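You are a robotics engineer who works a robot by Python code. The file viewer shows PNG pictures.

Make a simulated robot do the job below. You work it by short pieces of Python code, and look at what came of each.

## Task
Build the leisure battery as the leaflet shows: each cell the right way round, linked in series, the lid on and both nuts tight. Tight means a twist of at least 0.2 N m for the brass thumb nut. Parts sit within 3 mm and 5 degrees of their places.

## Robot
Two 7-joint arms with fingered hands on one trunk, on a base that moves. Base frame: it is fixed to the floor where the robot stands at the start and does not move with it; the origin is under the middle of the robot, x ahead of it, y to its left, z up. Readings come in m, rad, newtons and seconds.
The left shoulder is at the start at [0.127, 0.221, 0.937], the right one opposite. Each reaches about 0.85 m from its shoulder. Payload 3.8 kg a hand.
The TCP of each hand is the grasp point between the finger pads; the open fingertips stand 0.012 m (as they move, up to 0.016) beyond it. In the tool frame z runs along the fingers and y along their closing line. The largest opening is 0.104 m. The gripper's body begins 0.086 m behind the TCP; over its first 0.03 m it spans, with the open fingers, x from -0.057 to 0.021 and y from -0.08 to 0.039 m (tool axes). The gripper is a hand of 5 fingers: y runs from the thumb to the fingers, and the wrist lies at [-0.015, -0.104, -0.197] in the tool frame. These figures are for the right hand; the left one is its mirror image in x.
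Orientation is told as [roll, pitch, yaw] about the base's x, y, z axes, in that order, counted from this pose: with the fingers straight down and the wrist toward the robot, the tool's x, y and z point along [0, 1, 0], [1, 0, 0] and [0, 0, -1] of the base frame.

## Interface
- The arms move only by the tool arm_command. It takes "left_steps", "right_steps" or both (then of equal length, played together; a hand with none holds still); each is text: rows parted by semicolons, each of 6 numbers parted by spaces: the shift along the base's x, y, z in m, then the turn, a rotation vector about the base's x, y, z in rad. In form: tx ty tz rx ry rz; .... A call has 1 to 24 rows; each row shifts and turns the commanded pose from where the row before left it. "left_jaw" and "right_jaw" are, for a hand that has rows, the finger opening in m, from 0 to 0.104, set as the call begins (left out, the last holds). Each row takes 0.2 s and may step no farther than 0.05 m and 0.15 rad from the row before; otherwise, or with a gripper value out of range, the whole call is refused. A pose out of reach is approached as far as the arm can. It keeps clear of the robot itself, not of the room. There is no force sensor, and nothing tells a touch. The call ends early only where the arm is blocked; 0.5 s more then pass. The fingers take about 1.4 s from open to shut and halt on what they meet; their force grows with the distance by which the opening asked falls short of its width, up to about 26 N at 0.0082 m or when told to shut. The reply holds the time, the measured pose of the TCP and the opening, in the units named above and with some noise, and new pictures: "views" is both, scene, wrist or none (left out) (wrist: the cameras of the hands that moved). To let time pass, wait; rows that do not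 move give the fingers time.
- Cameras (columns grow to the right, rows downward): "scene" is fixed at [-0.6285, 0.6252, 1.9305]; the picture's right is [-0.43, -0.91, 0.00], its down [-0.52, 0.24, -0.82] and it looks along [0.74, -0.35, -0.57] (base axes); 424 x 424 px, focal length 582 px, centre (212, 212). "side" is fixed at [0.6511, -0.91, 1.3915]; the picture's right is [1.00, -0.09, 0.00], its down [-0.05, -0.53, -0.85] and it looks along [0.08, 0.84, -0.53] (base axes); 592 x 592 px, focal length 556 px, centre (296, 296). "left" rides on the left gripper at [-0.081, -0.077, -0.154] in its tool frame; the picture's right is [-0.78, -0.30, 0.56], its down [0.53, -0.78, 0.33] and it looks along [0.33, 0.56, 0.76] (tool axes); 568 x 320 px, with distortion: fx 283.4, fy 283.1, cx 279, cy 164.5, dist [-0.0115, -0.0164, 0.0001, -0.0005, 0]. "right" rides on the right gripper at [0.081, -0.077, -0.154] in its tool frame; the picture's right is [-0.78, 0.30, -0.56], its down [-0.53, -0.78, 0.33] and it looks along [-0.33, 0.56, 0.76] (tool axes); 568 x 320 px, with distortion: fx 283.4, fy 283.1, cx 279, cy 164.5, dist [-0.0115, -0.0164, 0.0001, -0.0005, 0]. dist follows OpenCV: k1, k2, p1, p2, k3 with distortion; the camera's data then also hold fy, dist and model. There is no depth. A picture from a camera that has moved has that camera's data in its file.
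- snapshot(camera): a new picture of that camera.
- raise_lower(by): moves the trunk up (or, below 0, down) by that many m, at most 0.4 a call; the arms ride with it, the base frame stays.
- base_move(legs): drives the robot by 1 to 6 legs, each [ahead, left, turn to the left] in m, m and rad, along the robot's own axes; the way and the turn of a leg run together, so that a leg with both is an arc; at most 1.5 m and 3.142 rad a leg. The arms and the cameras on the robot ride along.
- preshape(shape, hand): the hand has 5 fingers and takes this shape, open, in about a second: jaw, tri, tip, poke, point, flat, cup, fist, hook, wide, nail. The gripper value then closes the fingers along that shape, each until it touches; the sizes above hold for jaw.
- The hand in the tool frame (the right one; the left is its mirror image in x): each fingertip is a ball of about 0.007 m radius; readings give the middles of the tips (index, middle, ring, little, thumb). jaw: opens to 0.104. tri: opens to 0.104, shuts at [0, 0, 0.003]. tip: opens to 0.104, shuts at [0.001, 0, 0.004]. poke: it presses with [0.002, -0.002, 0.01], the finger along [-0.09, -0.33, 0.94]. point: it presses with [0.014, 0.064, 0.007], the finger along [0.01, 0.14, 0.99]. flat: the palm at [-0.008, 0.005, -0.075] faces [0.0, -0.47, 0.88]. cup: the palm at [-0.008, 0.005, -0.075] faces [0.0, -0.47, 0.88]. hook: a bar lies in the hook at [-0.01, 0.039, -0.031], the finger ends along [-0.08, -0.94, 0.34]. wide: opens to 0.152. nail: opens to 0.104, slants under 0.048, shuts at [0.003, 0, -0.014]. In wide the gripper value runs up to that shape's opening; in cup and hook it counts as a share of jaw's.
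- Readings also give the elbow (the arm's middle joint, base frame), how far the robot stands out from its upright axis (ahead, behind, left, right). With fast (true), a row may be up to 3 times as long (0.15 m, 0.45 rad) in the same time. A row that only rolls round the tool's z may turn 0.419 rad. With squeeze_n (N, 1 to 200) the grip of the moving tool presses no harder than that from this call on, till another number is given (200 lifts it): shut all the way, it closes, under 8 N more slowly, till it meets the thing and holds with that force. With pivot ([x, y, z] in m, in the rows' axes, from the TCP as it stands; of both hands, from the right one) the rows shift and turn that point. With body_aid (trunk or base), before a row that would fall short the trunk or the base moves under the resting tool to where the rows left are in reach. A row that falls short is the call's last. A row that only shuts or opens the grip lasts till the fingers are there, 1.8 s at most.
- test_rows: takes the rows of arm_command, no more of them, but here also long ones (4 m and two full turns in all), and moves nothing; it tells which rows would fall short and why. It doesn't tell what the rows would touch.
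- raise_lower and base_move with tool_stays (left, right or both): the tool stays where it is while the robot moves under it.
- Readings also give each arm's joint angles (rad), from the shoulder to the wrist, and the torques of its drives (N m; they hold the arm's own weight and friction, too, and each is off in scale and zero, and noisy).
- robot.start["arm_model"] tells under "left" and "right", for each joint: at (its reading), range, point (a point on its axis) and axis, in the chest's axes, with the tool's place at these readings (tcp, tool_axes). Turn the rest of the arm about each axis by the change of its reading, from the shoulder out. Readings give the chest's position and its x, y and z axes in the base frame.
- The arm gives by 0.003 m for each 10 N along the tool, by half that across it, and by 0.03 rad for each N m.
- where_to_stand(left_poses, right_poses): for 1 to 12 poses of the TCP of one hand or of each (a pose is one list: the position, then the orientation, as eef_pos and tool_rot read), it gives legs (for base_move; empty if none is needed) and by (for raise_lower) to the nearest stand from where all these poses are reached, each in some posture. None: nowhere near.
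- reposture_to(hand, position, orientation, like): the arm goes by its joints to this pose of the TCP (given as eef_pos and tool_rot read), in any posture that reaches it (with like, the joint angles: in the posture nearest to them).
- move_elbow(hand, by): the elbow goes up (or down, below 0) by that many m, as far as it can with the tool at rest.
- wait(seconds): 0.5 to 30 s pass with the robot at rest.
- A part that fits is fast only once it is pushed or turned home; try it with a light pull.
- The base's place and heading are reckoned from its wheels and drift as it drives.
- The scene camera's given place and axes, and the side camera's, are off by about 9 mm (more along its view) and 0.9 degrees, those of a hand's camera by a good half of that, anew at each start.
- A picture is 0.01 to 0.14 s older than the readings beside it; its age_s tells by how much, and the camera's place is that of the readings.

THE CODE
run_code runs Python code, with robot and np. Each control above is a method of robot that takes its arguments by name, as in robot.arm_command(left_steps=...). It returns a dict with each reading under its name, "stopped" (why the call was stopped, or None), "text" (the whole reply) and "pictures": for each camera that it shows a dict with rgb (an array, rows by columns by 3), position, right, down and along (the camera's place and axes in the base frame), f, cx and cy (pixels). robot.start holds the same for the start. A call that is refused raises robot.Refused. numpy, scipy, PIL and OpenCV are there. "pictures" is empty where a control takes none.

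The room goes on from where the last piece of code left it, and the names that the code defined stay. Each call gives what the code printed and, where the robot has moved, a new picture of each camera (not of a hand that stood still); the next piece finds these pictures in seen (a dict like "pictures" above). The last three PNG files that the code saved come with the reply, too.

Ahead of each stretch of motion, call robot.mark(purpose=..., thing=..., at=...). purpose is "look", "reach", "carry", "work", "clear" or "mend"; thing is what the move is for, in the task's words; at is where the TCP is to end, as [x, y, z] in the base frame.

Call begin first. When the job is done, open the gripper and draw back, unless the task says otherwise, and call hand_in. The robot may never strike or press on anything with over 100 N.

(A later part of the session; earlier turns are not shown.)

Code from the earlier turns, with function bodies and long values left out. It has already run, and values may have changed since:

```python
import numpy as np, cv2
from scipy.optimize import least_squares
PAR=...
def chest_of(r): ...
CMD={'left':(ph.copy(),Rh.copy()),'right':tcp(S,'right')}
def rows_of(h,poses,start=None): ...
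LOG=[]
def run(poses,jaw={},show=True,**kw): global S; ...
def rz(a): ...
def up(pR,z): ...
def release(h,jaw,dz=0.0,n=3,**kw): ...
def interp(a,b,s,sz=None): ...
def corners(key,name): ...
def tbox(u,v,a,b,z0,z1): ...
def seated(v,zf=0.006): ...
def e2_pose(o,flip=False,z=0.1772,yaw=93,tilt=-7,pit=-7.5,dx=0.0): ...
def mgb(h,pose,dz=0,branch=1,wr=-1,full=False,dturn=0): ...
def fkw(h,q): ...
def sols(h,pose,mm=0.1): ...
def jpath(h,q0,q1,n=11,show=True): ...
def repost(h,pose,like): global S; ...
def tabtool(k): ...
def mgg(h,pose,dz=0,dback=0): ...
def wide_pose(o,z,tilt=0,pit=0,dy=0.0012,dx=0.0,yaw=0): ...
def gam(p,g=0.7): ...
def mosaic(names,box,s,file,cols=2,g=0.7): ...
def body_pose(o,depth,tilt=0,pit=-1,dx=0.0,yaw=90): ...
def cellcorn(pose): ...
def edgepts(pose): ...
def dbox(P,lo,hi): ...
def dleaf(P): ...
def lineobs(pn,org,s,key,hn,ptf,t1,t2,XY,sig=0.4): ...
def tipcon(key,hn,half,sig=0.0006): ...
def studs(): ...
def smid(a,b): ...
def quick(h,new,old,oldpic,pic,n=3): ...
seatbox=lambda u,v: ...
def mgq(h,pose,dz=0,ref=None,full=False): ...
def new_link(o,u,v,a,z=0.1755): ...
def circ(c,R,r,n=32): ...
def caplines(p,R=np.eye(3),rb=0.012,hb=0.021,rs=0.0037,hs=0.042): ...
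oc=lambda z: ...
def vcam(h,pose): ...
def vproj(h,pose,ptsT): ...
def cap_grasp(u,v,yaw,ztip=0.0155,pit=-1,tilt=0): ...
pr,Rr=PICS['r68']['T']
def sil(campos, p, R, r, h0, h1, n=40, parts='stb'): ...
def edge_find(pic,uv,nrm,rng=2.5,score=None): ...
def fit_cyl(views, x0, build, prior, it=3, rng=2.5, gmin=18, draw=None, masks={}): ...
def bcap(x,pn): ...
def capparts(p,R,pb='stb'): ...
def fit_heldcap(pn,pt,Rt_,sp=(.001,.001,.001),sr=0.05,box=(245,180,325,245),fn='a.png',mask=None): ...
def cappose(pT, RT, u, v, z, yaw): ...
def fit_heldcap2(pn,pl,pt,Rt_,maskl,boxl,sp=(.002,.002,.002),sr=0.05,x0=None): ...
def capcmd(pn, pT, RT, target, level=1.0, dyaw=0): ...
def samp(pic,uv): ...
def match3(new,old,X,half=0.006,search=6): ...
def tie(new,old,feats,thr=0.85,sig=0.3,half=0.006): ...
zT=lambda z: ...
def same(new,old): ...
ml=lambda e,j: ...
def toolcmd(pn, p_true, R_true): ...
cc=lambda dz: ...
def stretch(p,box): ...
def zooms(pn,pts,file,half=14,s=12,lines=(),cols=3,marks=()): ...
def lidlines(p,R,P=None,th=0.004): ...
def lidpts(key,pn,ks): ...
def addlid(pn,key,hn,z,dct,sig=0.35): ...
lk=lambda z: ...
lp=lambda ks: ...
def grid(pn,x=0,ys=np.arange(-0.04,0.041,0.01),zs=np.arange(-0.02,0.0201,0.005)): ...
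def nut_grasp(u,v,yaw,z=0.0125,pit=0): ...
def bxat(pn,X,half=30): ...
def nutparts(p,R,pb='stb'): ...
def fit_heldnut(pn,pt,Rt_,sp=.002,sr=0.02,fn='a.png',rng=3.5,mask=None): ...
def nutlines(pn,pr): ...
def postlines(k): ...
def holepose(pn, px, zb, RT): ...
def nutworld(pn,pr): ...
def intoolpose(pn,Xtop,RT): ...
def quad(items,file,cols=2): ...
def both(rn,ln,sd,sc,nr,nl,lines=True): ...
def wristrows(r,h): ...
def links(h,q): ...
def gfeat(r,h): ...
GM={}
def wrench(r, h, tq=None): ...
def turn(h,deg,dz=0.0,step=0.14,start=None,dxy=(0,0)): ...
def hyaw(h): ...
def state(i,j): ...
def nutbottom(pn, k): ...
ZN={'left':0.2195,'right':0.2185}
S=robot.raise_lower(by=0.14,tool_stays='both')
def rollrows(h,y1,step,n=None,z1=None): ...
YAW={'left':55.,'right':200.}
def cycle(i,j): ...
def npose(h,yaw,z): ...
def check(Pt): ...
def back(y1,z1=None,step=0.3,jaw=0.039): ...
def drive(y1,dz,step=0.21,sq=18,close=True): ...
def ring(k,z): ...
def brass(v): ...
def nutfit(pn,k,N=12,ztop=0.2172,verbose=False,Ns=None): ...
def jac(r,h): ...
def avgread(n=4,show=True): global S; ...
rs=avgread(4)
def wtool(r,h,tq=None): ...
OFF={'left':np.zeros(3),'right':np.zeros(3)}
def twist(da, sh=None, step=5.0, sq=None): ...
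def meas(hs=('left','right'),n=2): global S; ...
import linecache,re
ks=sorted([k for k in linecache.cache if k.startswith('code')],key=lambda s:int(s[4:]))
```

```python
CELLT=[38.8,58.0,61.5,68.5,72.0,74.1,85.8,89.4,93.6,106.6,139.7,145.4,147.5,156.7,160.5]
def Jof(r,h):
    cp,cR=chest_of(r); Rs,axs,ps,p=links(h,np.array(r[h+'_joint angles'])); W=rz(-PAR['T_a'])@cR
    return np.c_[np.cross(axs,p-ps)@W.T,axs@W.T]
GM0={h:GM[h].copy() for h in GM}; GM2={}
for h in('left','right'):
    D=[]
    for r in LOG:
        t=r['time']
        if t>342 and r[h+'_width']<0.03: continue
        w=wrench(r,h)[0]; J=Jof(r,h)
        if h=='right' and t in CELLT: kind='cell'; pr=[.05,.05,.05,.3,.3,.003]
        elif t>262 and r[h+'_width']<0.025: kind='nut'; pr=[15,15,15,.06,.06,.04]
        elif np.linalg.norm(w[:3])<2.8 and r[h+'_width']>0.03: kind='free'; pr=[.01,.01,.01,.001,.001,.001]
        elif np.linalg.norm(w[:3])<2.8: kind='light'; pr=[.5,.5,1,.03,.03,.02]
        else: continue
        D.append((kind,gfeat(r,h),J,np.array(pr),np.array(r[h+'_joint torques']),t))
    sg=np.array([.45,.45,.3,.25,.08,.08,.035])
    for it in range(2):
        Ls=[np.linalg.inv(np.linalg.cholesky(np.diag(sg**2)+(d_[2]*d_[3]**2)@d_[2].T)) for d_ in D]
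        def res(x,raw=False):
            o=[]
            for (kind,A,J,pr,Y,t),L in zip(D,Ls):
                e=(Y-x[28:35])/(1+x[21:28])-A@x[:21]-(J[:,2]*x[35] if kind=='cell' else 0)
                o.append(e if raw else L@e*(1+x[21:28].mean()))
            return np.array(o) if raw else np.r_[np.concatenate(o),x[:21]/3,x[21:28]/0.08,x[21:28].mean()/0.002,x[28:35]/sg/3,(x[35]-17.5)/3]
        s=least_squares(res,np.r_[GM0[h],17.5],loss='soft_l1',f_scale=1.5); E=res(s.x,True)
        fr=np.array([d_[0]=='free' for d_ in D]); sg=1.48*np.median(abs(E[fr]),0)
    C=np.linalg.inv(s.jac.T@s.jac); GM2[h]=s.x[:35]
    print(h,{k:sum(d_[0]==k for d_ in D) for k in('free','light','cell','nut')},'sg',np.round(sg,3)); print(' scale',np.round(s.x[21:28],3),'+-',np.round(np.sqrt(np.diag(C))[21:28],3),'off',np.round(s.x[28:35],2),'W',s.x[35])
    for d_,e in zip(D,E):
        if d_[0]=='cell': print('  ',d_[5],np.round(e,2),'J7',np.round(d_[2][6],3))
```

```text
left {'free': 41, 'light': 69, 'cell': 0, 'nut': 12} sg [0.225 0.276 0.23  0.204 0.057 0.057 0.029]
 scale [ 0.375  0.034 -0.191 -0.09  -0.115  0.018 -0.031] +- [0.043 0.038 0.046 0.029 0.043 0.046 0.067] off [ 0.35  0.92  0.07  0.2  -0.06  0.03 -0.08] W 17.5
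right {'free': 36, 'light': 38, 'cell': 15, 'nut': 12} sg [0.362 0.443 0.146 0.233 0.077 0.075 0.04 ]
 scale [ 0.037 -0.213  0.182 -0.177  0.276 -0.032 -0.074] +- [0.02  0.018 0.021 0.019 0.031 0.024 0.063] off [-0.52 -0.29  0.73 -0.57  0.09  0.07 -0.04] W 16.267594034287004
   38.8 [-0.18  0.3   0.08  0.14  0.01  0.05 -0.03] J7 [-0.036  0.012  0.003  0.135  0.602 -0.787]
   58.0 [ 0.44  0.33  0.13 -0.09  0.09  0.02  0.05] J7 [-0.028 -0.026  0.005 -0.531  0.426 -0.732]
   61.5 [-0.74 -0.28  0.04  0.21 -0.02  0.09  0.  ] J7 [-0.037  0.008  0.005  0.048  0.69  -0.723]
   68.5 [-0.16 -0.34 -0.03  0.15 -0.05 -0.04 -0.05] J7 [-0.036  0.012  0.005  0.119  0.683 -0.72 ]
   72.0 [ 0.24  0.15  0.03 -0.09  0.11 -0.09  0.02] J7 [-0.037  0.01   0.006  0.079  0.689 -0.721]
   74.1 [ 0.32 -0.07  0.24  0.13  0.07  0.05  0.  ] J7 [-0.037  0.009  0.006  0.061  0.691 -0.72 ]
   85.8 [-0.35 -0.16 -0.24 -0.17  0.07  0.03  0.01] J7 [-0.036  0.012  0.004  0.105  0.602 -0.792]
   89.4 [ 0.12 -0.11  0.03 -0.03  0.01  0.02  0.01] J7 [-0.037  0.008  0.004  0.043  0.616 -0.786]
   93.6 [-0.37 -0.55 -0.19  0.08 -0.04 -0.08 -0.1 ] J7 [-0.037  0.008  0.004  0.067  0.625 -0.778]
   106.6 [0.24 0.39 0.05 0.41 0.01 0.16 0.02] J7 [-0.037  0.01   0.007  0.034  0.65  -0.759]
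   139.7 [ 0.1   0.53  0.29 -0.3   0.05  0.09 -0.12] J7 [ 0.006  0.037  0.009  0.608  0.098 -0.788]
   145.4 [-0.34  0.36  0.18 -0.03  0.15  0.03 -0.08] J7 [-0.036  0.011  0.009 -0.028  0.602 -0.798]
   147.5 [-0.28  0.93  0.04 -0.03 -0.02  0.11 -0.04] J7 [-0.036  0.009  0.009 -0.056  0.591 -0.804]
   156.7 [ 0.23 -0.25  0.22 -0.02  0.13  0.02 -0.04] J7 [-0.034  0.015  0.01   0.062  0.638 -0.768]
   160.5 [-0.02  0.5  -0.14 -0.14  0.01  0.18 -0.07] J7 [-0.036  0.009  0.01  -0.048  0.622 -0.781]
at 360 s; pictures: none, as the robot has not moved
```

```python
for h in GM2: GM[h]=GM2[h]
SG={'left':np.array([.3,.3,.25,.22,.06,.06,.03]),'right':np.array([.4,.45,.2,.25,.08,.08,.04])}
def wrench(r,h,tq=None,n=1):
    x=GM[h]; tq=np.array(r[h+'_joint torques']) if tq is None else tq; e=(tq-x[28:35])/(1+x[21:28])-gfeat(r,h)@x[:21]
    J=Jof(r,h); sg=SG[h]*np.sqrt(0.4+0.6/n); pr=np.array([20,20,20,.1,.1,1.])
    M=np.vstack([J/sg[:,None],np.diag(1/pr)]); w=np.linalg.lstsq(M,np.r_[e/sg,np.zeros(6)],rcond=None)[0]
    return np.round(w,2),round(float(np.sqrt(np.linalg.inv(M.T@M)[5,5])),3)
for h in ('left','right'):
    print(h)
    for r in [r for r in LOG if r['time']>270]+rs+[S]:
        e,J=jac(r,h); w,sd_=wrench(r,h)
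        print(r['time'],'w %.4f'%r[h+'_width'],wtool(r,h),sd_,'e7 %.2f'%e[6],'res',np.round(e-J@w,2))
```

```text
left
274.4 w 0.0180 [ 4.28 -2.97  4.91  0.11 -0.07 -0.03] 0.052 e7 -0.16 res [ 0.36  0.27 -0.11  0.59 -0.02  0.03  0.01]
276.6 w 0.0402 [-0.03  0.26 -1.27  0.08 -0.04  0.05] 0.051 e7 0.01 res [ 0.29  0.21 -0.11  0.43 -0.02  0.02  0.01]
279.4 w 0.0403 [-0.49 -0.26 -1.74  0.04  0.06 -0.1 ] 0.049 e7 0.07 res [ 0.19  0.68 -0.    0.56  0.01  0.03 -0.  ]
283.3 w 0.0403 [-0.3  -0.03  0.02  0.01  0.07 -0.05] 0.061 e7 0.01 res [ 0.6  -0.35 -0.34 -0.27  0.04  0.01 -0.  ]
289.2 w 0.0190 [ 4.17  0.08 -0.17  0.01 -0.04  0.02] 0.049 e7 -0.13 res [ 0.15 -0.09 -0.19  0.08 -0.    0.01  0.01]
294.4 w 0.0393 [ 0.61 -0.29  0.26  0.01  0.04  0.05] 0.061 e7 -0.10 res [ 0.58 -0.17 -0.33 -0.17  0.04  0.   -0.01]
299.8 w 0.0170 [ 1.53 -2.13 -0.72 -0.03 -0.1   0.02] 0.049 e7 -0.02 res [-0.36 -0.49  0.36 -0.29 -0.04 -0.02  0.01]
305.9 w 0.0391 [ 0.34  0.02 -0.53  0.05 -0.07  0.02] 0.062 e7 0.03 res [-0.03  0.54  0.06  0.32  0.    0.02  0.01]
312.4 w 0.0178 [-0.95 -4.54 -2.74  0.03 -0.08  0.04] 0.048 e7 0.03 res [-0.01  0.03  0.1   0.27 -0.02  0.    0.01]
318.0 w 0.0407 [-0.05  0.09  0.03  0.04  0.01  0.06] 0.061 e7 -0.05 res [ 0.16  0.12  0.01 -0.01  0.02  0.01 -0.  ]
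324.6 w 0.0180 [ 1.38 -2.28 -2.34 -0.03 -0.07  0.02] 0.048 e7 -0.03 res [-0.31 -0.43  0.29 -0.3  -0.03 -0.02 -0.  ]
329.7 w 0.0396 [ 0.12  0.1   0.1   0.    0.07 -0.03] 0.062 e7 -0.02 res [ 0.56 -0.34 -0.29 -0.3   0.03 -0.   -0.  ]
335.5 w 0.0174 [ 2.39 -0.53 -2.39 -0.03  0.05  0.01] 0.048 e7 -0.12 res [ 0.15 -0.14 -0.29 -0.26  0.04  0.   -0.01]
341.0 w 0.0390 [ 0.07 -0.22 -0.3  -0.05  0.03 -0.02] 0.062 e7 -0.01 res [ 0.03 -0.38 -0.12 -0.19 -0.01 -0.02 -0.01]
344.9 w 0.0149 [-12.04  -3.02  -2.8    0.04  -0.14   0.19] 0.069 e7 0.33 res [-0.43 -0.36  0.5  -0.53  0.07 -0.04 -0.02]
347.9 w 0.0107 [-12.68  -6.48   0.36   0.02  -0.13   0.32] 0.049 e7 0.20 res [ 0.04 -0.18 -0.03  0.22 -0.03  0.    0.01]
351.9 w 0.0432 [-0.3  -0.14  0.5  -0.08  0.05 -0.03] 0.068 e7 -0.00 res [-0.18  0.5  -0.04  0.28 -0.02  0.03  0.  ]
354.2 w 0.0185 [-1.11  3.28  1.23 -0.02  0.04  0.08] 0.064 e7 -0.02 res [ 0.26  0.23 -0.29  0.2  -0.    0.03 -0.  ]
357.3 w 0.0183 [-6.24  1.17 -0.95  0.09 -0.06  0.32] 0.062 e7 0.04 res [ 0.11 -0.56  0.05 -0.2  -0.03 -0.03  0.01]
359.4 w 0.0061 [-10.79 -11.56   1.92   0.17  -0.04   0.14] 0.061 e7 0.15 res [ 0.18 -0.35  0.06  0.26 -0.07 -0.01  0.01]
354.7 w 0.0181 [-0.7   3.28  1.38 -0.08  0.05  0.1 ] 0.064 e7 -0.07 res [-0.48  0.52  0.27  0.2   0.01  0.02 -0.01]
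355.2 w 0.0182 [-0.62  3.13  1.4  -0.01 -0.    0.14] 0.064 e7 -0.07 res [ 0.04  0.06 -0.05  0.    0.01  0.01 -0.  ]
355.7 w 0.0182 [-0.58  3.26  1.43  0.01 -0.01  0.21] 0.064 e7 -0.12 res [ 0.08 -0.09 -0.04 -0.05  0.   -0.   -0.  ]
356.2 w 0.0182 [-1.09  3.14  0.87  0.04  0.02  0.14] 0.064 e7 -0.04 res [-0.04 -0.05  0.08  0.08 -0.02 -0.    0.01]
360.4 w 0.0000 [-13.22 -13.64   2.87   0.12  -0.1    0.2 ] 0.061 e7 0.19 res [-0.36 -0.62  0.59 -0.14 -0.08 -0.04  0.02]
right
274.4 w 0.0184 [-2.77 -0.99  7.21  0.   -0.1   0.09] 0.077 e7 -0.15 res [-0.18 -0.19  0.06  0.34 -0.1  -0.02  0.01]
276.6 w 0.0430 [-0.11 -0.02  0.5  -0.02 -0.01  0.07] 0.074 e7 0.04 res [ 0.03  0.28 -0.03  0.09 -0.02  0.01 -0.  ]
279.4 w 0.0429 [ 0.   -2.6  -2.87  0.01  0.04 -0.09] 0.077 e7 -0.06 res [ 0.32 -0.06 -0.06 -0.14  0.07  0.02 -0.01]
283.3 w 0.0429 [-0.06 -0.28 -0.25  0.   -0.03  0.07] 0.06 e7 0.03 res [-0.18  0.27  0.07 -0.04  0.01 -0.   -0.  ]
289.2 w 0.0189 [-7.15  0.34 -0.76 -0.01 -0.08  0.16] 0.069 e7 -0.17 res [-0.28 -0.9   0.15 -0.35  0.04 -0.04 -0.01]
294.4 w 0.0397 [-0.01  0.61  1.36  0.01 -0.01 -0.07] 0.06 e7 -0.07 res [ 0.15  0.16 -0.04  0.07  0.01  0.01 -0.  ]
299.8 w 0.0190 [ 5.01 -3.05  0.98 -0.07  0.04  0.03] 0.07 e7 0.19 res [-0.27 -0.28 -0.08  0.17 -0.06 -0.03  0.01]
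305.9 w 0.0398 [ 0.1  -0.15  0.06 -0.01 -0.01 -0.02] 0.06 e7 -0.02 res [-0.09  0.01  0.03 -0.04 -0.   -0.    0.  ]
312.4 w 0.0191 [ 4.59 -3.84  1.61  0.05 -0.06  0.06] 0.069 e7 0.10 res [ 0.16 -0.1   0.11 -0.26  0.06  0.01 -0.02]
318.0 w 0.0405 [ 0.45  0.12  0.69  0.03 -0.02  0.03] 0.06 e7 0.02 res [ 0.68  0.39 -0.2   0.21  0.02  0.04 -0.  ]
324.6 w 0.0199 [ 7.83 -2.53 -0.82  0.05 -0.08  0.06] 0.069 e7 0.25 res [ 0.25 -0.31  0.08 -0.3   0.06  0.   -0.01]
329.7 w 0.0408 [-0.04  0.17  0.6  -0.03  0.01 -0.02] 0.06 e7 -0.01 res [ 0.08 -0.56 -0.08 -0.2   0.01 -0.01  0.  ]
335.5 w 0.0175 [11.02 -2.01  3.6   0.    0.01  0.09] 0.07 e7 0.41 res [-0.41  0.21  0.1   0.04 -0.01 -0.   -0.  ]
341.0 w 0.0405 [-0.19  0.01  0.45 -0.03 -0.01  0.  ] 0.06 e7 -0.02 res [-0.42 -0.22  0.11 -0.24  0.01 -0.03 -0.  ]
344.9 w 0.0176 [ 4.68  5.81  1.65 -0.01  0.05  0.08] 0.076 e7 0.30 res [-0.18 -0.28  0.06 -0.23  0.06 -0.02 -0.01]
347.9 w 0.0032 [  5.66 -16.12  -0.8    0.08  -0.1    0.19] 0.07 e7 0.09 res [-0.21 -0.15  0.29 -0.41  0.08  0.   -0.02]
351.9 w 0.0419 [-0.15 -0.42  0.53  0.08  0.01  0.  ] 0.077 e7 0.01 res [ 0.22 -0.78  0.04 -0.01 -0.08 -0.05  0.02]
354.2 w 0.0139 [ 8.85 -3.17  2.75  0.02  0.03 -0.07] 0.082 e7 0.20 res [ 0.15 -0.22 -0.   -0.12  0.05 -0.   -0.  ]
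357.3 w 0.0132 [ 5.96 -0.57  5.38  0.03  0.05 -0.05] 0.082 e7 0.13 res [ 0.05 -0.45  0.05 -0.24  0.11 -0.02 -0.02]
359.4 w 0.0131 [ 4.47 -4.44  4.49  0.03  0.03  0.02] 0.083 e7 0.09 res [-0.2  -0.39  0.12 -0.15  0.06 -0.03 -0.01]
354.7 w 0.0131 [ 7.98 -2.92  2.09 -0.02  0.01  0.02] 0.082 e7 0.25 res [-0.14  0.21  0.01 -0.03  0.03  0.02 -0.  ]
355.2 w 0.0131 [ 8.25 -2.93  2.07 -0.    0.06 -0.08] 0.082 e7 0.19 res [ 0.08 -0.05 -0.01 -0.26  0.14  0.01 -0.02]
355.7 w 0.0132 [ 8.49 -2.01  3.33 -0.    0.05 -0.1 ] 0.082 e7 0.18 res [ 0.39 -0.15 -0.1  -0.2   0.1   0.01 -0.01]
356.2 w 0.0132 [ 8.01 -2.47  2.49 -0.01  0.04 -0.07] 0.082 e7 0.18 res [-0.04  0.03  0.02 -0.13  0.06  0.01 -0.02]
360.4 w 0.0131 [ 4.38 -4.9   3.77  0.07  0.03  0.  ] 0.083 e7 0.07 res [-0.03 -0.83  0.14 -0.21  0.07 -0.06 -0.01]
at 360 s; pictures: none, as the robot has not moved
```

```python
OFF['left']=np.zeros(3)
pl=[CMD['left']]*2+[npose('left',y,ZN['left']) for y in(-112,-101,-89,-78,-72,-70)]
pr=[npose('right',y,ZN['right']) for y in(55,54,52,49,46,43,41,40)]
Pt={'left':pl,'right':pr}; check(Pt)
robot.mark(purpose='work',thing='brass thumb nuts: tighten the right one, regrip the left one',at=list(map(float,pr[-1][0])))
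ok=run(Pt,{'left':0.042}); assert ok
YAW['left']=-70.; YAW['right']=40.
meas()
```

```text
left t 363.8 err mm [ 0.2  0.2 -0.6] rot [-0.002 -0.003  0.01 ] w 0.0433 q [1.384, 0.674, -1.787, 1.73, 1.62, -0.649, -0.417] elb [0.2285, 0.3814, 1.2981] tq [20.21, 0.69, 5.4, 1.25, 0.05, 0.72, -0.13]
right t 363.8 err mm [0.2 3.3 1.3] rot [ 0.003 -0.006  0.01 ] w 0.013 q [1.539, 1.319, -2.049, 2.176, 0.84, -0.585, 0.651] elb [0.5483, -0.4517, 1.3333] tq [8.24, -0.88, 8.07, 1.72, 0.64, 0.64, 0.12]
left l59 yaw -69.4 phase 13.8 amp 0.23 nut in tool [-0.  -1.3  0. ] w_tool [ 0.31 -0.3   2.29  0.05 -0.04  0.07] cw twist on nut 0.070 each [0.04, 0.08, 0.1] width 0.0413
   tips [[-0.0082, 0.0294], [0.0084, 0.028], [0.0007, -0.0293]] e [-0.94 -0.03 -0.89 -0.53 -0.14 -0.33 -0.07]
right r117 yaw 40.7 phase 12.7 amp 0.18 nut in tool [-0.5 -1.4  0.1] w_tool [ 2.69 -2.08 -0.1   0.05  0.07  0.12] cw twist on nut 0.115 each [0.1, 0.12, 0.16] width 0.0128
   tips [[0.0107, 0.0111], [-0.0086, 0.0128], [-0.0031, -0.0206]] e [-0.63 -0.78 -1.04  1.02  0.73  0.    0.19]
at 365 s; pictures: scene, right, left, side, b.png
```

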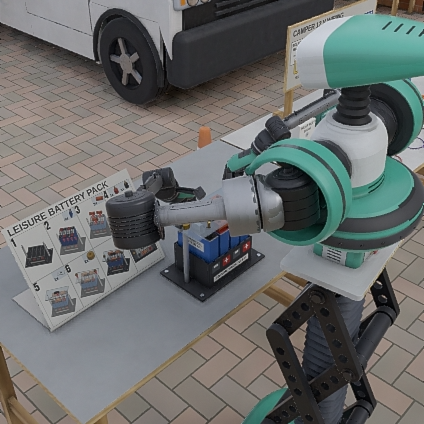

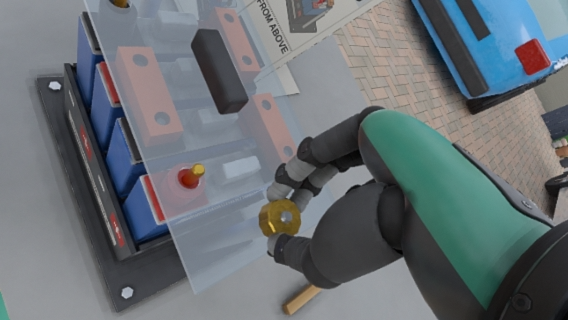

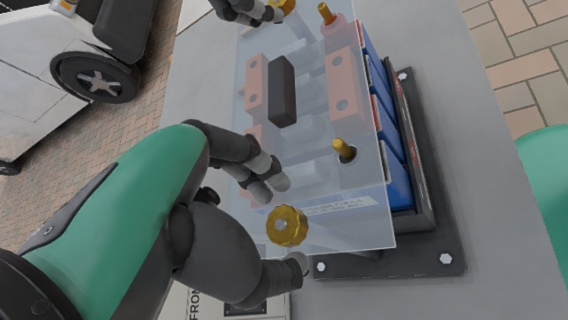

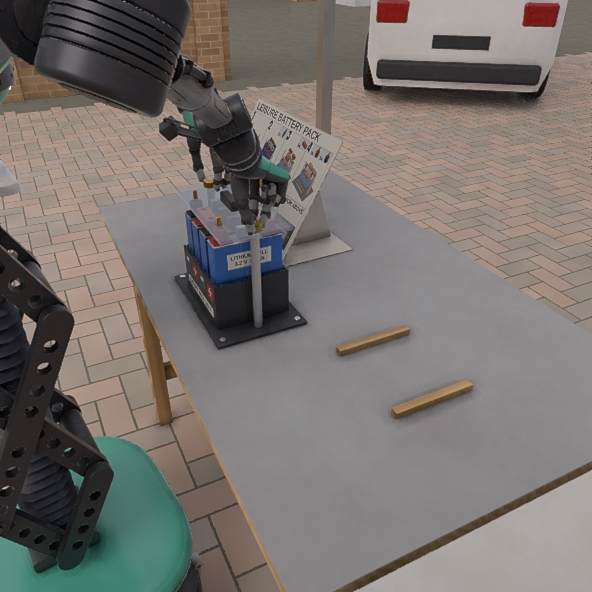

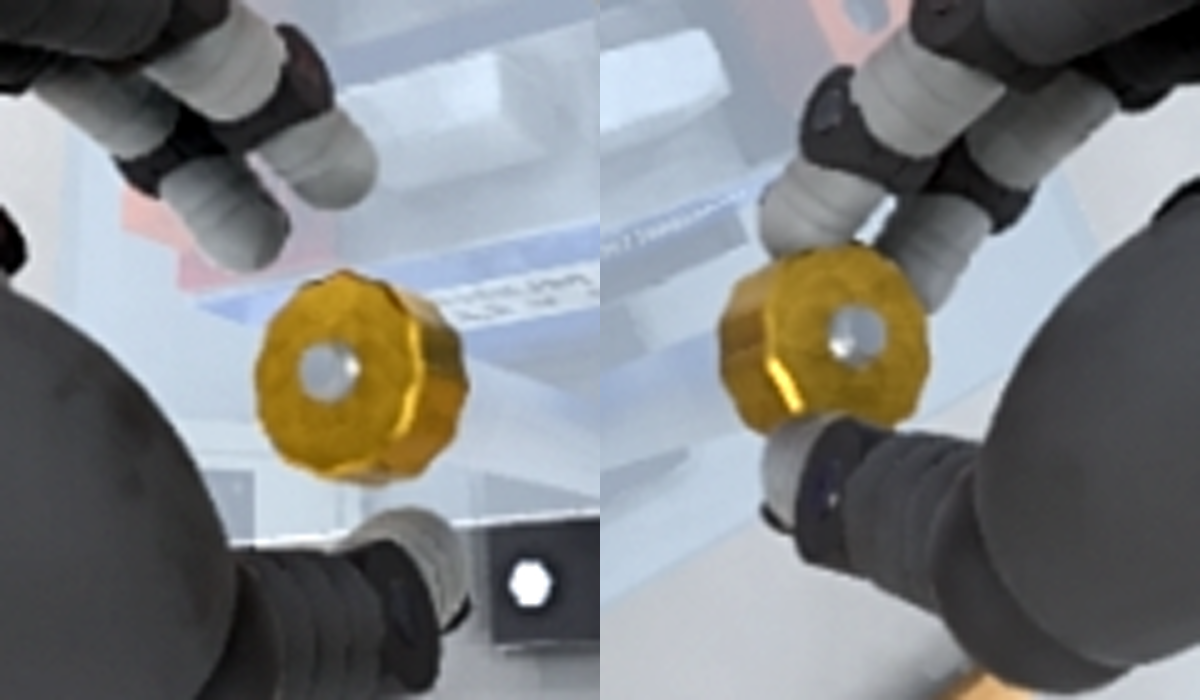

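```python
twist({'right':12},step=4)
meas(('right',))
```

```text
right t 365.8 err mm [0.5 5.6 0.8] rot [ 0.001 -0.005  0.021] w 0.0132 q [1.473, 1.306, -1.991, 2.225, 0.634, -0.724, 0.988] elb [0.5539, -0.4455, 1.328] tq [5.81, 0.86, 6.34, 1.14, 0.61, -0.32, 0.26]
right r118 yaw 28.8 phase 4.1 amp 0.22 nut in tool [-3.2 -7.6  0.9] w_tool [ -1.41 -13.27  -1.27   0.06   0.02   0.21] cw twist on nut 0.178 each [0.48, 0.12, 0.02] width 0.0025
   tips [[0.0083, 0.0074], [-0.0095, 0.008], [0.014, 0.0043]] e [-3.59  2.12 -4.09  0.85  1.39 -1.62 -0.03]
at 367 s; pictures: scene, right, side, b.png
```

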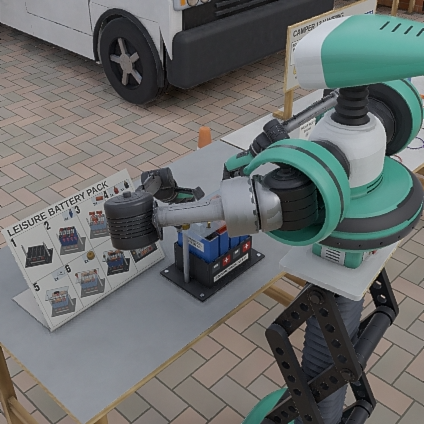

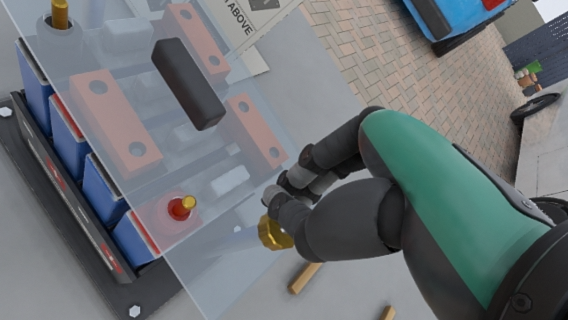

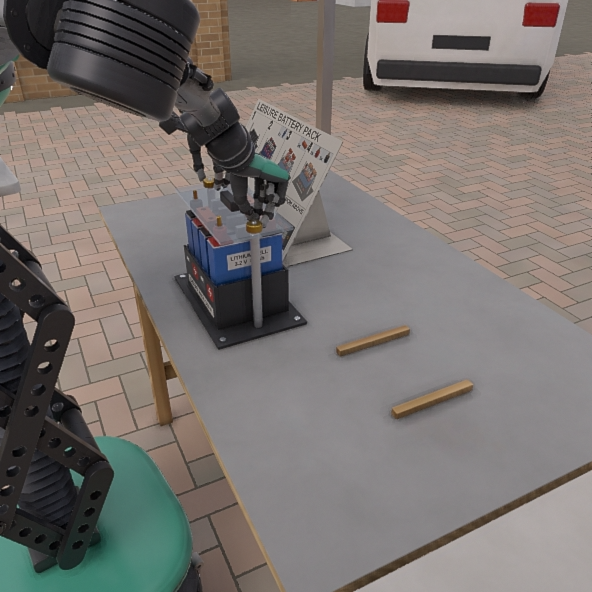

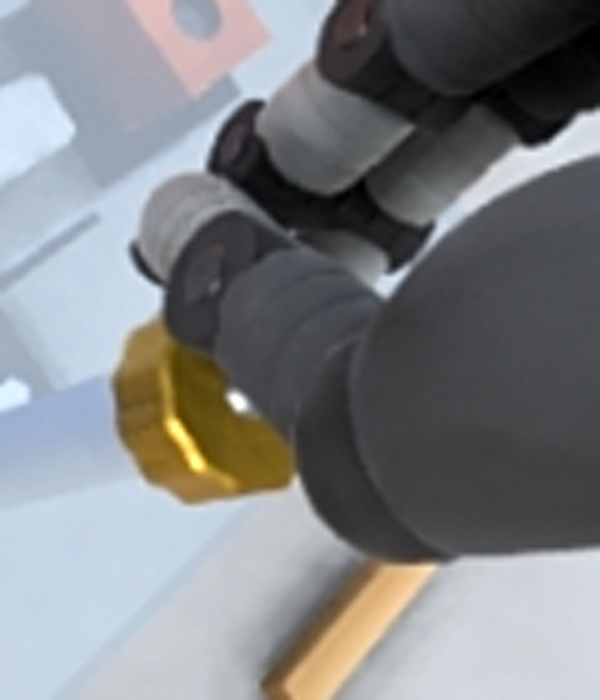

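```python
r=LOG[-1]; e,J=jac(r,'right'); w,sd_=wrench(r,'right'); print(r['time'],wtool(r,'right'),sd_,np.round(e,2),np.round(e-J@w,2),[r['right_fingertips'][k] for k in(0,1,4)]); print(np.round(J,3))
GMs=GM['right']; GM['right']=GM0['right']; print('old model',wtool(r,'right')); GM['right']=GMs
print([S['right_fingertips'][k] for k in(0,1,4)])
```

```text
365.8 [ 0.33 -5.04  1.8   0.03 -0.02  0.48] 0.072 [-2.97  0.71 -2.25  0.13  0.85 -0.87  0.3 ] [-0.55 -0.32  0.21 -0.03  0.03 -0.03 -0.  ] [[0.0081, 0.0118, 0.0033], [-0.0086, 0.0128, 0.0038], [-0.0032, -0.0208, 0.0027]]
[[ 0.348  0.054  0.381  0.154 -0.988  0.   ]
 [ 0.075 -0.408 -0.001 -0.101 -0.016 -0.995]
 [ 0.324  0.133  0.371  0.405 -0.914 -0.027]
 [-0.343  0.355  0.109  0.463  0.18   0.868]
 [-0.142  0.042 -0.048  0.379  0.845 -0.377]
 [-0.002  0.21   0.067  0.848 -0.153  0.508]
 [-0.007  0.037  0.009  0.53   0.294 -0.795]]
old model [ 0.4  -5.45  2.48  0.06  0.03  0.44]
[[0.0083, 0.0074, 0.0035], [-0.0095, 0.008, 0.0037], [0.014, 0.0043, -0.0038]]
at 367 s; pictures: none, as the robot has not moved
```

```python
h='left'; ZN[h]-=0.0005
def lp(y,dx,dy=0.):
    p,R=npose(h,y,ZN[h]); return (p+R@[dx,dy,0],R)
pl=[lp(-70,-.0025,-.001)]*4+[lp(-70-a,-.0025,-.001) for a in(3,8,14,20,26,30)]
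pr=[CMD['right']]*len(pl)
Pt={'left':pl,'right':pr}; check(Pt)
robot.mark(purpose='work',thing='brass thumb nuts: tighten the left one clockwise, let go of the right one',at=list(map(float,pl[-1][0])))
ok=run(Pt,{'left':0.0,'right':0.042},squeeze_n=30); assert ok
YAW[h]=-100.; OFF[h]=pl[-1][0]-npose(h,-100,ZN[h])[0]
meas(n=0)
```

```text
left t 369.6 err mm [-1.  -0.5 -1.2] rot [-0.007  0.     0.016] w 0.0166 q [1.286, 0.562, -1.628, 1.491, 1.948, -1.005, -1.164] elb [0.2566, 0.3606, 1.2738] tq [24.0, 1.51, 5.71, 1.47, 0.26, 0.78, -0.23]
right t 369.6 err mm [-1.6  3.3  0.5] rot [-0.001 -0.002  0.01 ] w 0.044 q [1.471, 1.306, -1.99, 2.229, 0.632, -0.735, 1.002] elb [0.5512, -0.4463, 1.3254] tq [7.62, 0.56, 7.56, 0.9, -0.24, 0.34, -0.06]
left l60 yaw -99.0 phase 16.1 amp 0.13 nut in tool [ 3.9  0.8 -1.5] w_tool [ 1.87 -0.57  0.11  0.05  0.07  0.06] cw twist on nut 0.064 each [0.06] width 0.0166
   tips [[-0.009, 0.012], [0.0095, 0.0173], [-0.0054, -0.0149]] e [ 1.28  0.55 -0.06 -0.22 -0.38  0.36 -0.16]
right r119 yaw 28.6 phase 5.0 amp 0.2 nut in tool [-1.6 -0.  -0.1] w_tool [ 0.01 -0.66  2.6  -0.01  0.02 -0.03] cw twist on nut -0.031 each [-0.03] width 0.044
   tips [[0.0091, 0.0278], [-0.0089, 0.0285], [-0.0004, -0.0317]] e [-1.2   0.32 -1.2  -0.18  0.19 -0.18 -0.04]
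at 370 s; pictures: scene, right, left, side, b.png
```

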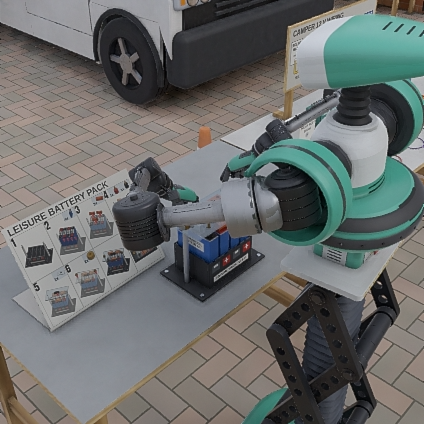

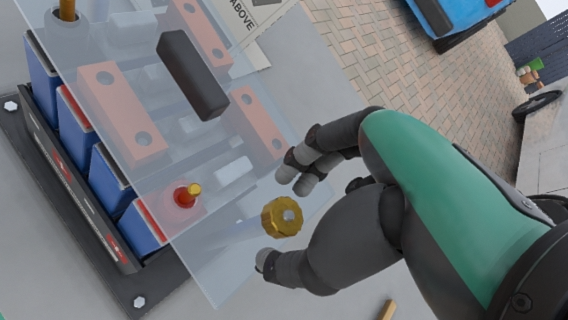

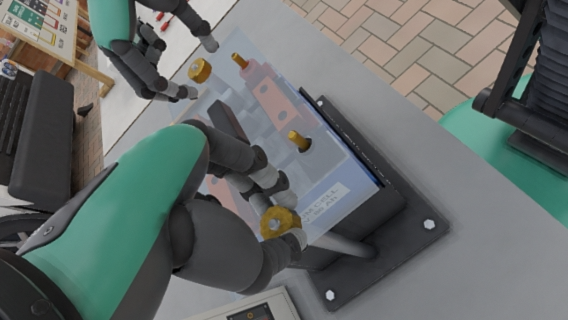

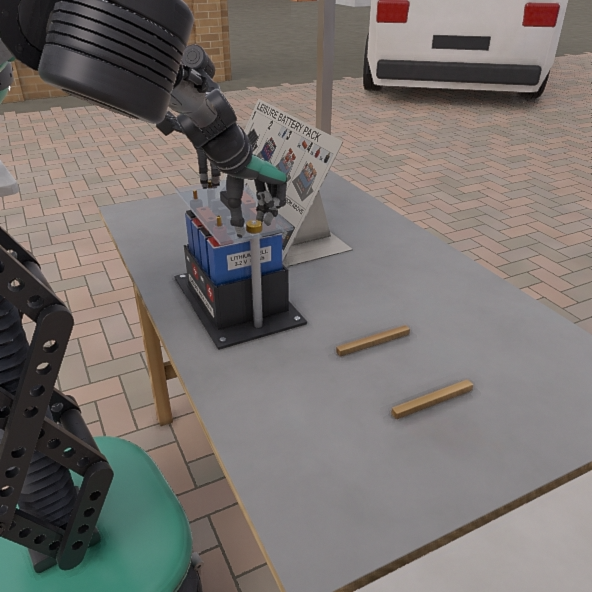

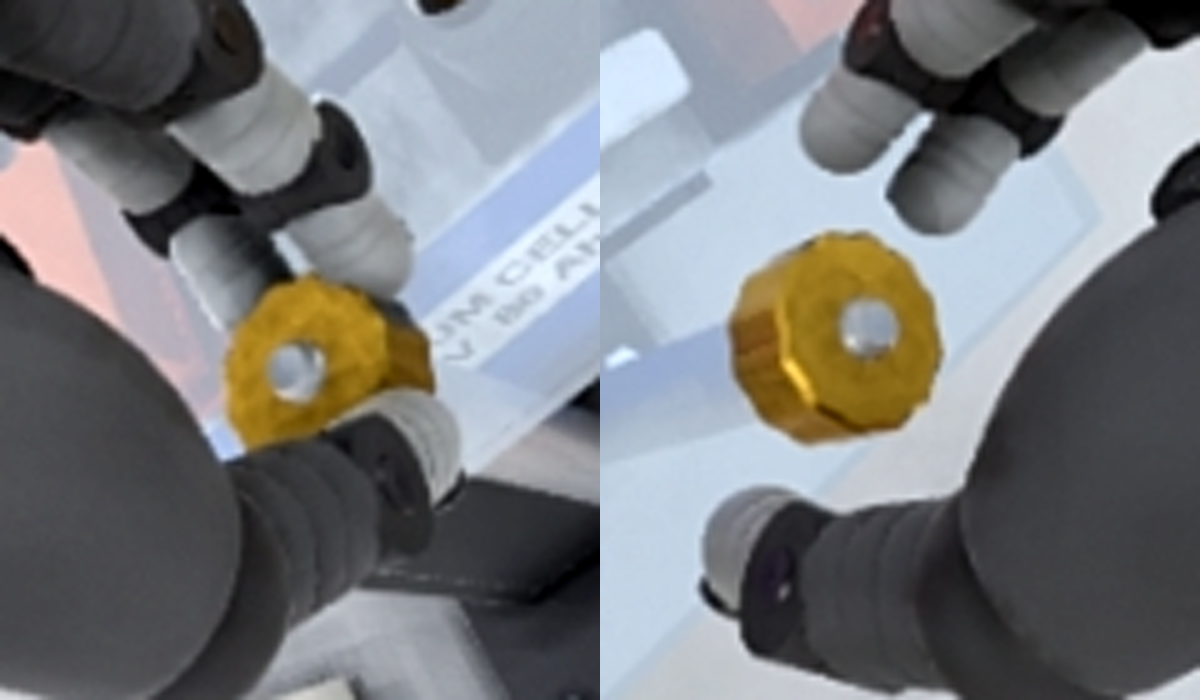

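```python
twist({'left':6},{'left':(0.004,0)},step=2)
meas(('left',),n=0)
```

```text
left t 370.8 err mm [-6.8 -0.1 -1.4] rot [0.003 0.006 0.013] w 0.0163 q [1.297, 0.518, -1.637, 1.429, 1.99, -1.082, -1.278] elb [0.2656, 0.3531, 1.2754] tq [28.44, 0.49, 9.03, -0.8, -0.13, 3.6, -0.7]
left l61 yaw -105.2 phase 15.8 amp 0.19 nut in tool [ 5.9  1.1 -1.5] w_tool [14.85  0.96  0.52 -0.12  0.05  0.1 ] cw twist on nut 0.111 each [0.1] width 0.0163
   tips [[-0.0085, 0.0099], [0.0095, 0.0173], [-0.0046, -0.0137]] e [ 4.22 -0.3   4.18 -2.58 -0.88  3.23 -0.64]
at 371 s; pictures: scene, left, side, b.png
```

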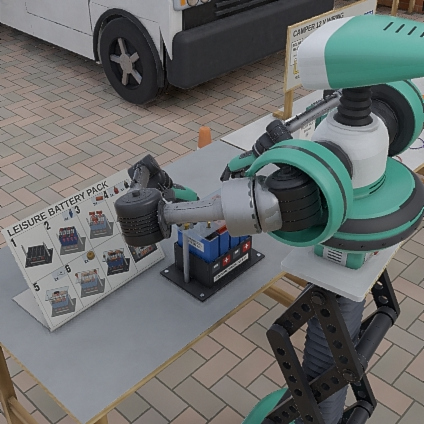

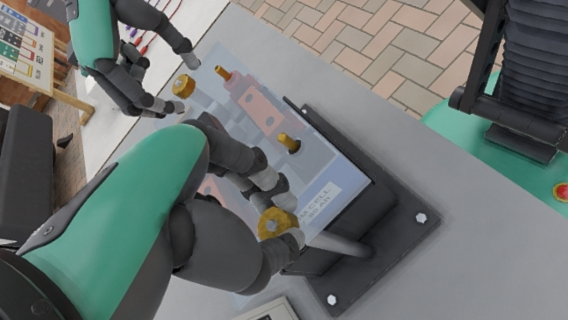

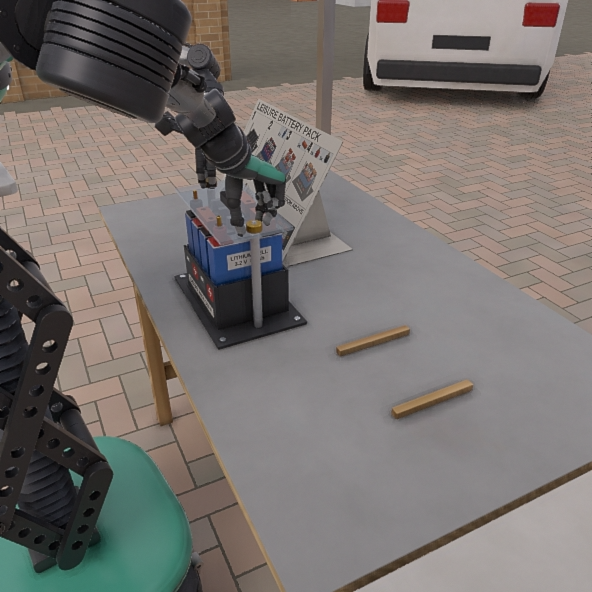

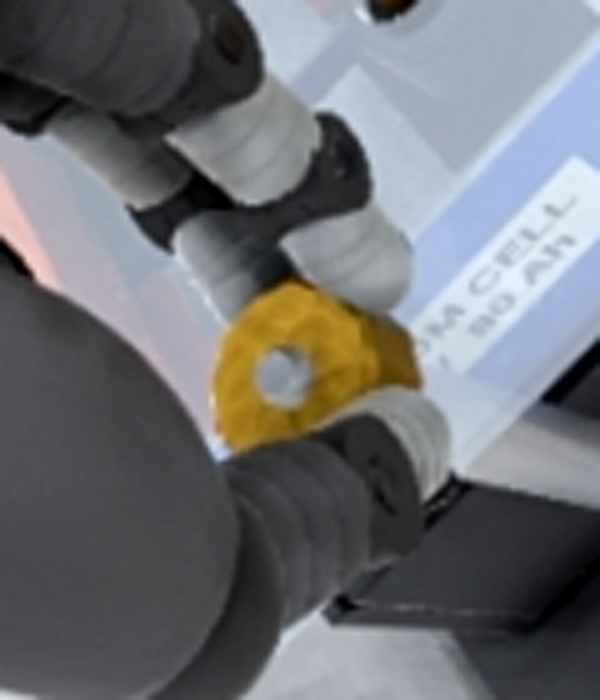

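```python
h='left'; OFF[h]=np.zeros(3)
c=npose(h,YAW[h],ZN[h])
robot.mark(purpose='work',thing='left brass thumb nut: open and centre for the last tightening',at=list(map(float,c[0])))
ok=run({h:[c,c,c]},{h:0.038}); assert ok
meas(('left',),n=1)
```

```text
left t 371.9 err mm [-0.   0.4 -1.3] rot [-0.003 -0.     0.01 ] w 0.039 q [1.297, 0.517, -1.63, 1.422, 1.99, -1.079, -1.285] elb [0.2648, 0.3514, 1.2724] tq [22.21, 0.73, 5.74, 1.94, 0.66, 0.34, -0.04]
left l62 yaw -105.4 phase 13.7 amp 0.22 nut in tool [ 1.3 -0.2 -1. ] w_tool [-0.23  0.1   0.02  0.01  0.04 -0.05] cw twist on nut -0.050 each [-0.05, -0.05] width 0.0397
   tips [[-0.0089, 0.0259], [0.0083, 0.0263], [0.0, -0.0266]] e [-0.1   0.19 -0.01  0.23  0.01  0.02  0.03]
at 372 s; pictures: scene, left, side, b.png
```

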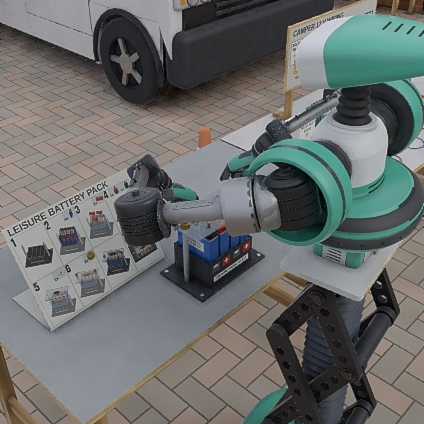

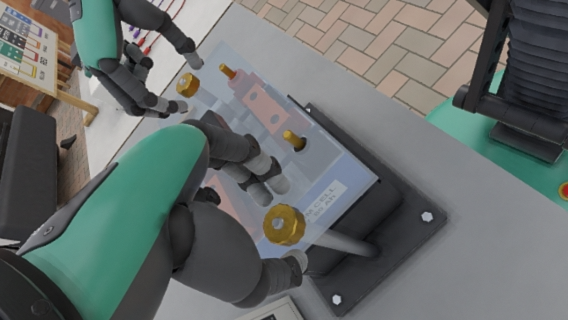

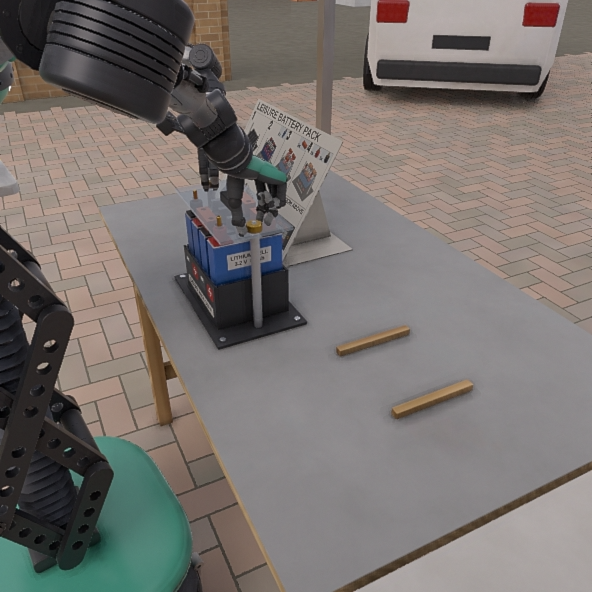

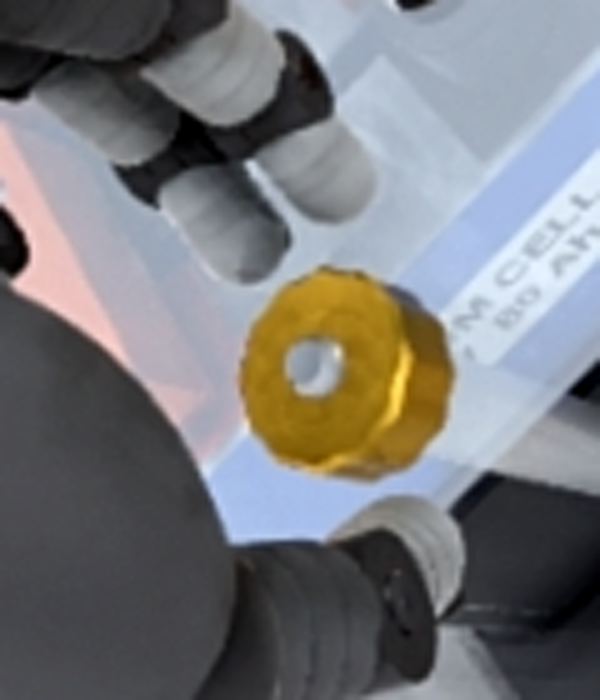

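```python
h='left'; y0=YAW[h]
OFF[h]=npose(h,y0,ZN[h])[1]@[0.0007,0,0]
def lq(y):
    p,R=npose(h,y,ZN[h]); return (p+OFF[h],R)
pl=[lq(y0)]*4+[lq(y0-a) for a in(3,8,14,20,25,28)]
check({h:pl})
robot.mark(purpose='work',thing='left brass thumb nut: tighten clockwise',at=list(map(float,pl[-1][0])))
ok=run({h:pl},{h:0.0},squeeze_n=30); assert ok
YAW[h]=y0-28
meas(('left',),n=0)
```

```text
left t 375.6 err mm [0.1 0.8 0.4] rot [-0.008 -0.001  0.017] w 0.0172 q [1.302, 0.325, -1.614, 1.155, 2.042, -1.422, -1.745] elb [0.3055, 0.3169, 1.273] tq [22.79, -0.3, 4.5, 1.84, 0.7, -0.51, -0.09]
left l63 yaw -133.0 phase 14.3 amp 0.17 nut in tool [ 0.1  1.  -0.7] w_tool [-1.23  1.08  0.59  0.1  -0.07  0.14] cw twist on nut 0.139 each [0.14] width 0.0172
   tips [[-0.007, 0.0155], [0.0117, 0.0146], [-0.0025, -0.0162]] e [-0.74 -0.54 -0.55  0.56 -0.06 -0.4  -0.01]
at 376 s; pictures: scene, right, left, side, b.png
```

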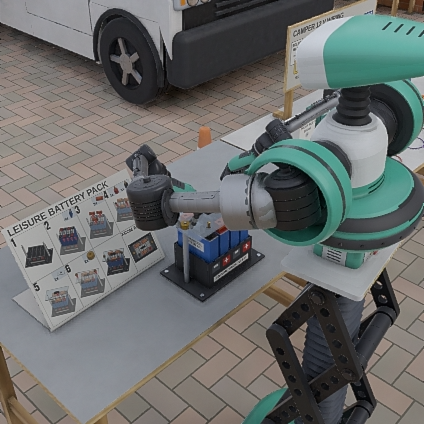

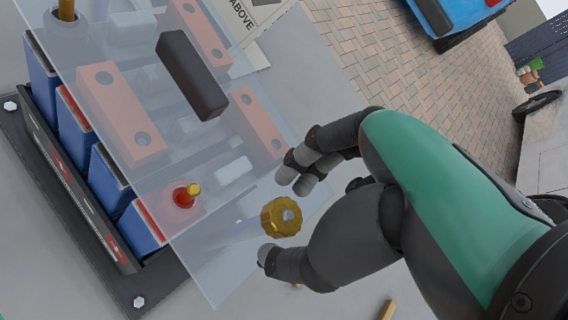

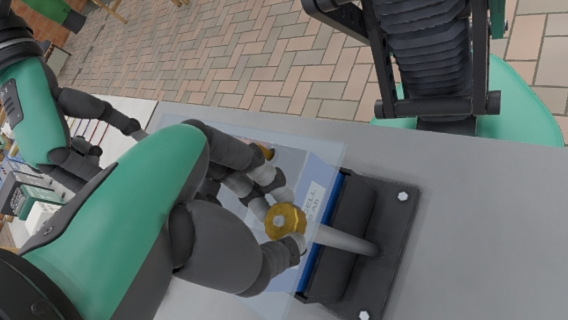

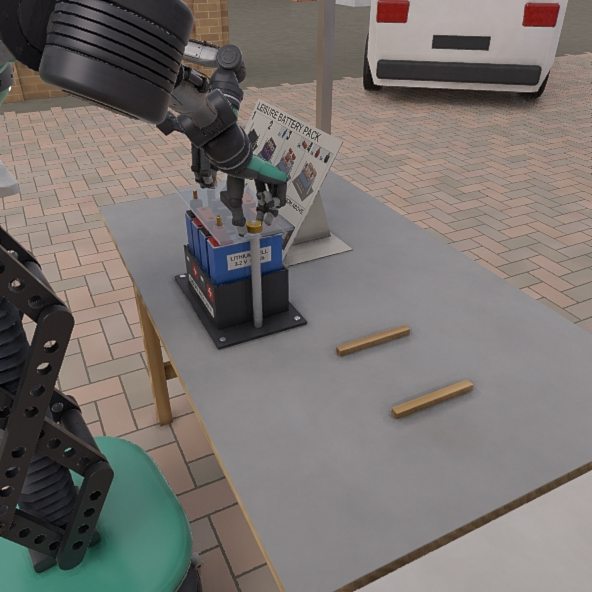

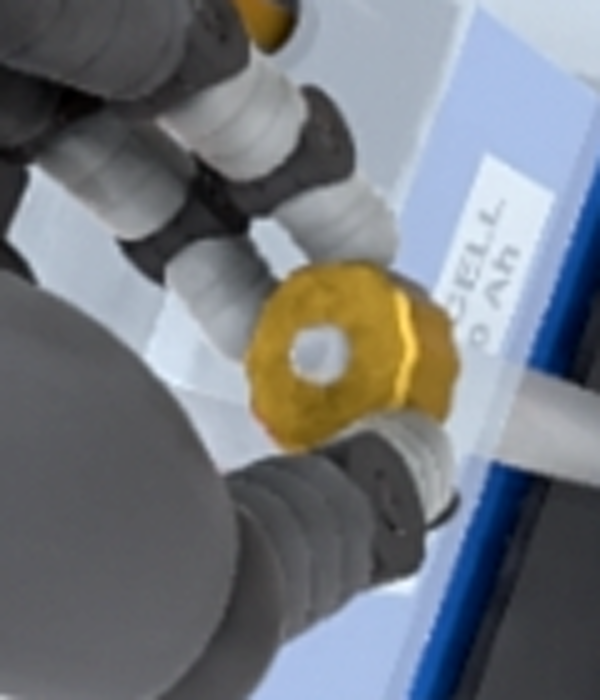

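```python
twist({'left':12},step=4)
meas(('left',),n=0)
```

```text
left t 376.7 err mm [-2.3 -7.3 -0.7] rot [-0.007  0.001  0.008] w 0.0115 q [1.306, 0.23, -1.62, 1.052, 2.021, -1.553, -1.927] elb [0.3259, 0.2951, 1.2715] tq [28.57, 7.15, 3.22, -2.39, -1.88, -1.47, -0.01]
left l64 yaw -145.5 phase 15.3 amp 0.26 nut in tool [-3.4 -6.3 -1.3] w_tool [ -8.02 -11.87  -1.46   0.13  -0.12   0.21] cw twist on nut 0.220 each [0.21] width 0.0115
   tips [[-0.0077, 0.0107], [0.0084, 0.0079], [0.011, 0.0058]] e [ 3.33  6.93 -1.66 -3.95 -2.95 -1.19  0.07]
at 377 s; pictures: scene, left, side, b.png
```

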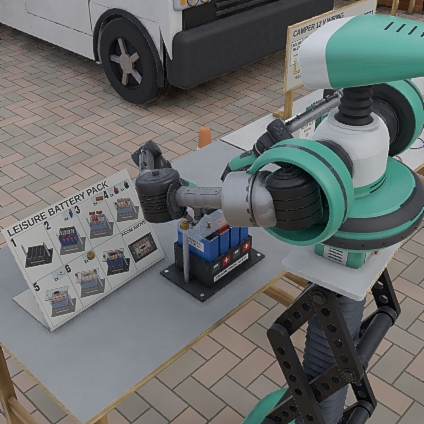

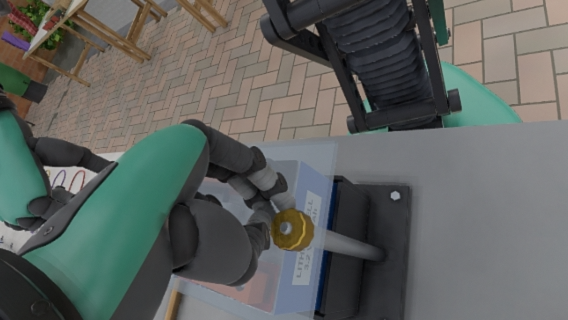

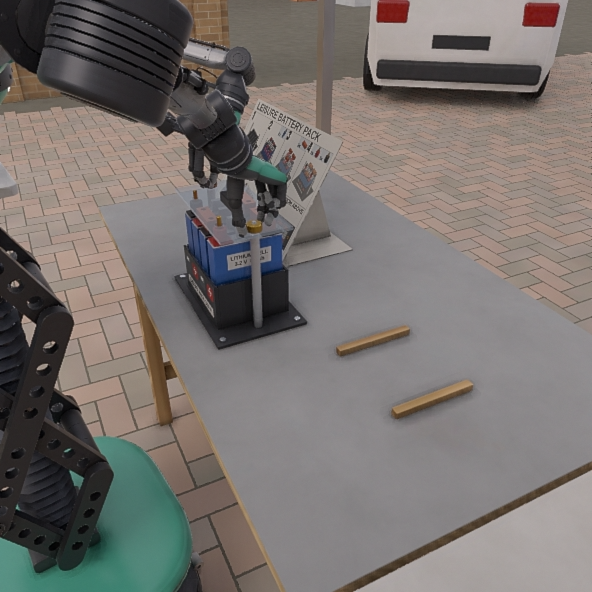

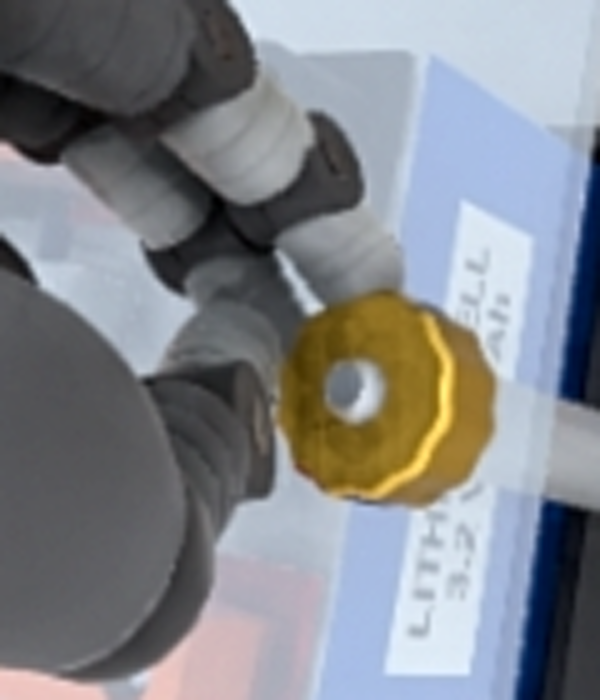

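```python
h='left'; OFF[h]=npose(h,YAW[h],ZN[h])[1]@[0.0004,0,0]
c=lq(YAW[h])
robot.mark(purpose='work',thing='left brass thumb nut: open and take a new grip in the flutes',at=list(map(float,c[0])))
ok=run({h:[c,c,c,c]},{h:0.036}); assert ok
meas(('left',),n=2)
print(robot.test_rows(left_steps='; '.join(rows_of(h,[lq(y) for y in np.arange(YAW[h]-5,-206,-5)])))['text'][:300])
```

```text
left t 379.3 err mm [-0.2 -0.4  0. ] rot [0.001 0.001 0.008] w 0.0375 q [1.309, 0.237, -1.621, 1.058, 2.014, -1.553, -1.923] elb [0.3247, 0.2947, 1.2704] tq [23.37, 1.58, 3.84, 0.68, 0.14, 0.01, -0.11]
left l65 yaw -145.5 phase 14.2 amp 0.22 nut in tool [ 0.3 -0.1 -0.4] w_tool [-0.5  -1.24  3.04 -0.03  0.03 -0.02] cw twist on nut -0.020 each [-0.04, 0.03, -0.05] width 0.0364
   tips [[-0.0088, 0.0252], [0.0086, 0.0258], [-0.0005, -0.0274]] e [-1.02  0.95 -0.92 -0.66 -0.51  0.14 -0.03]
every row is in reach
left fingertips at the last pose, as now bent (base frame): [[0.541, 0.156, 0.993], [0.54, 0.138, 0.993], [0.574, 0.123, 1.052], [0.575, 0.111, 1.059], [0.593, 0.149, 0.994]]
at 380 s; pictures: scene, right, left, side, b.png
```

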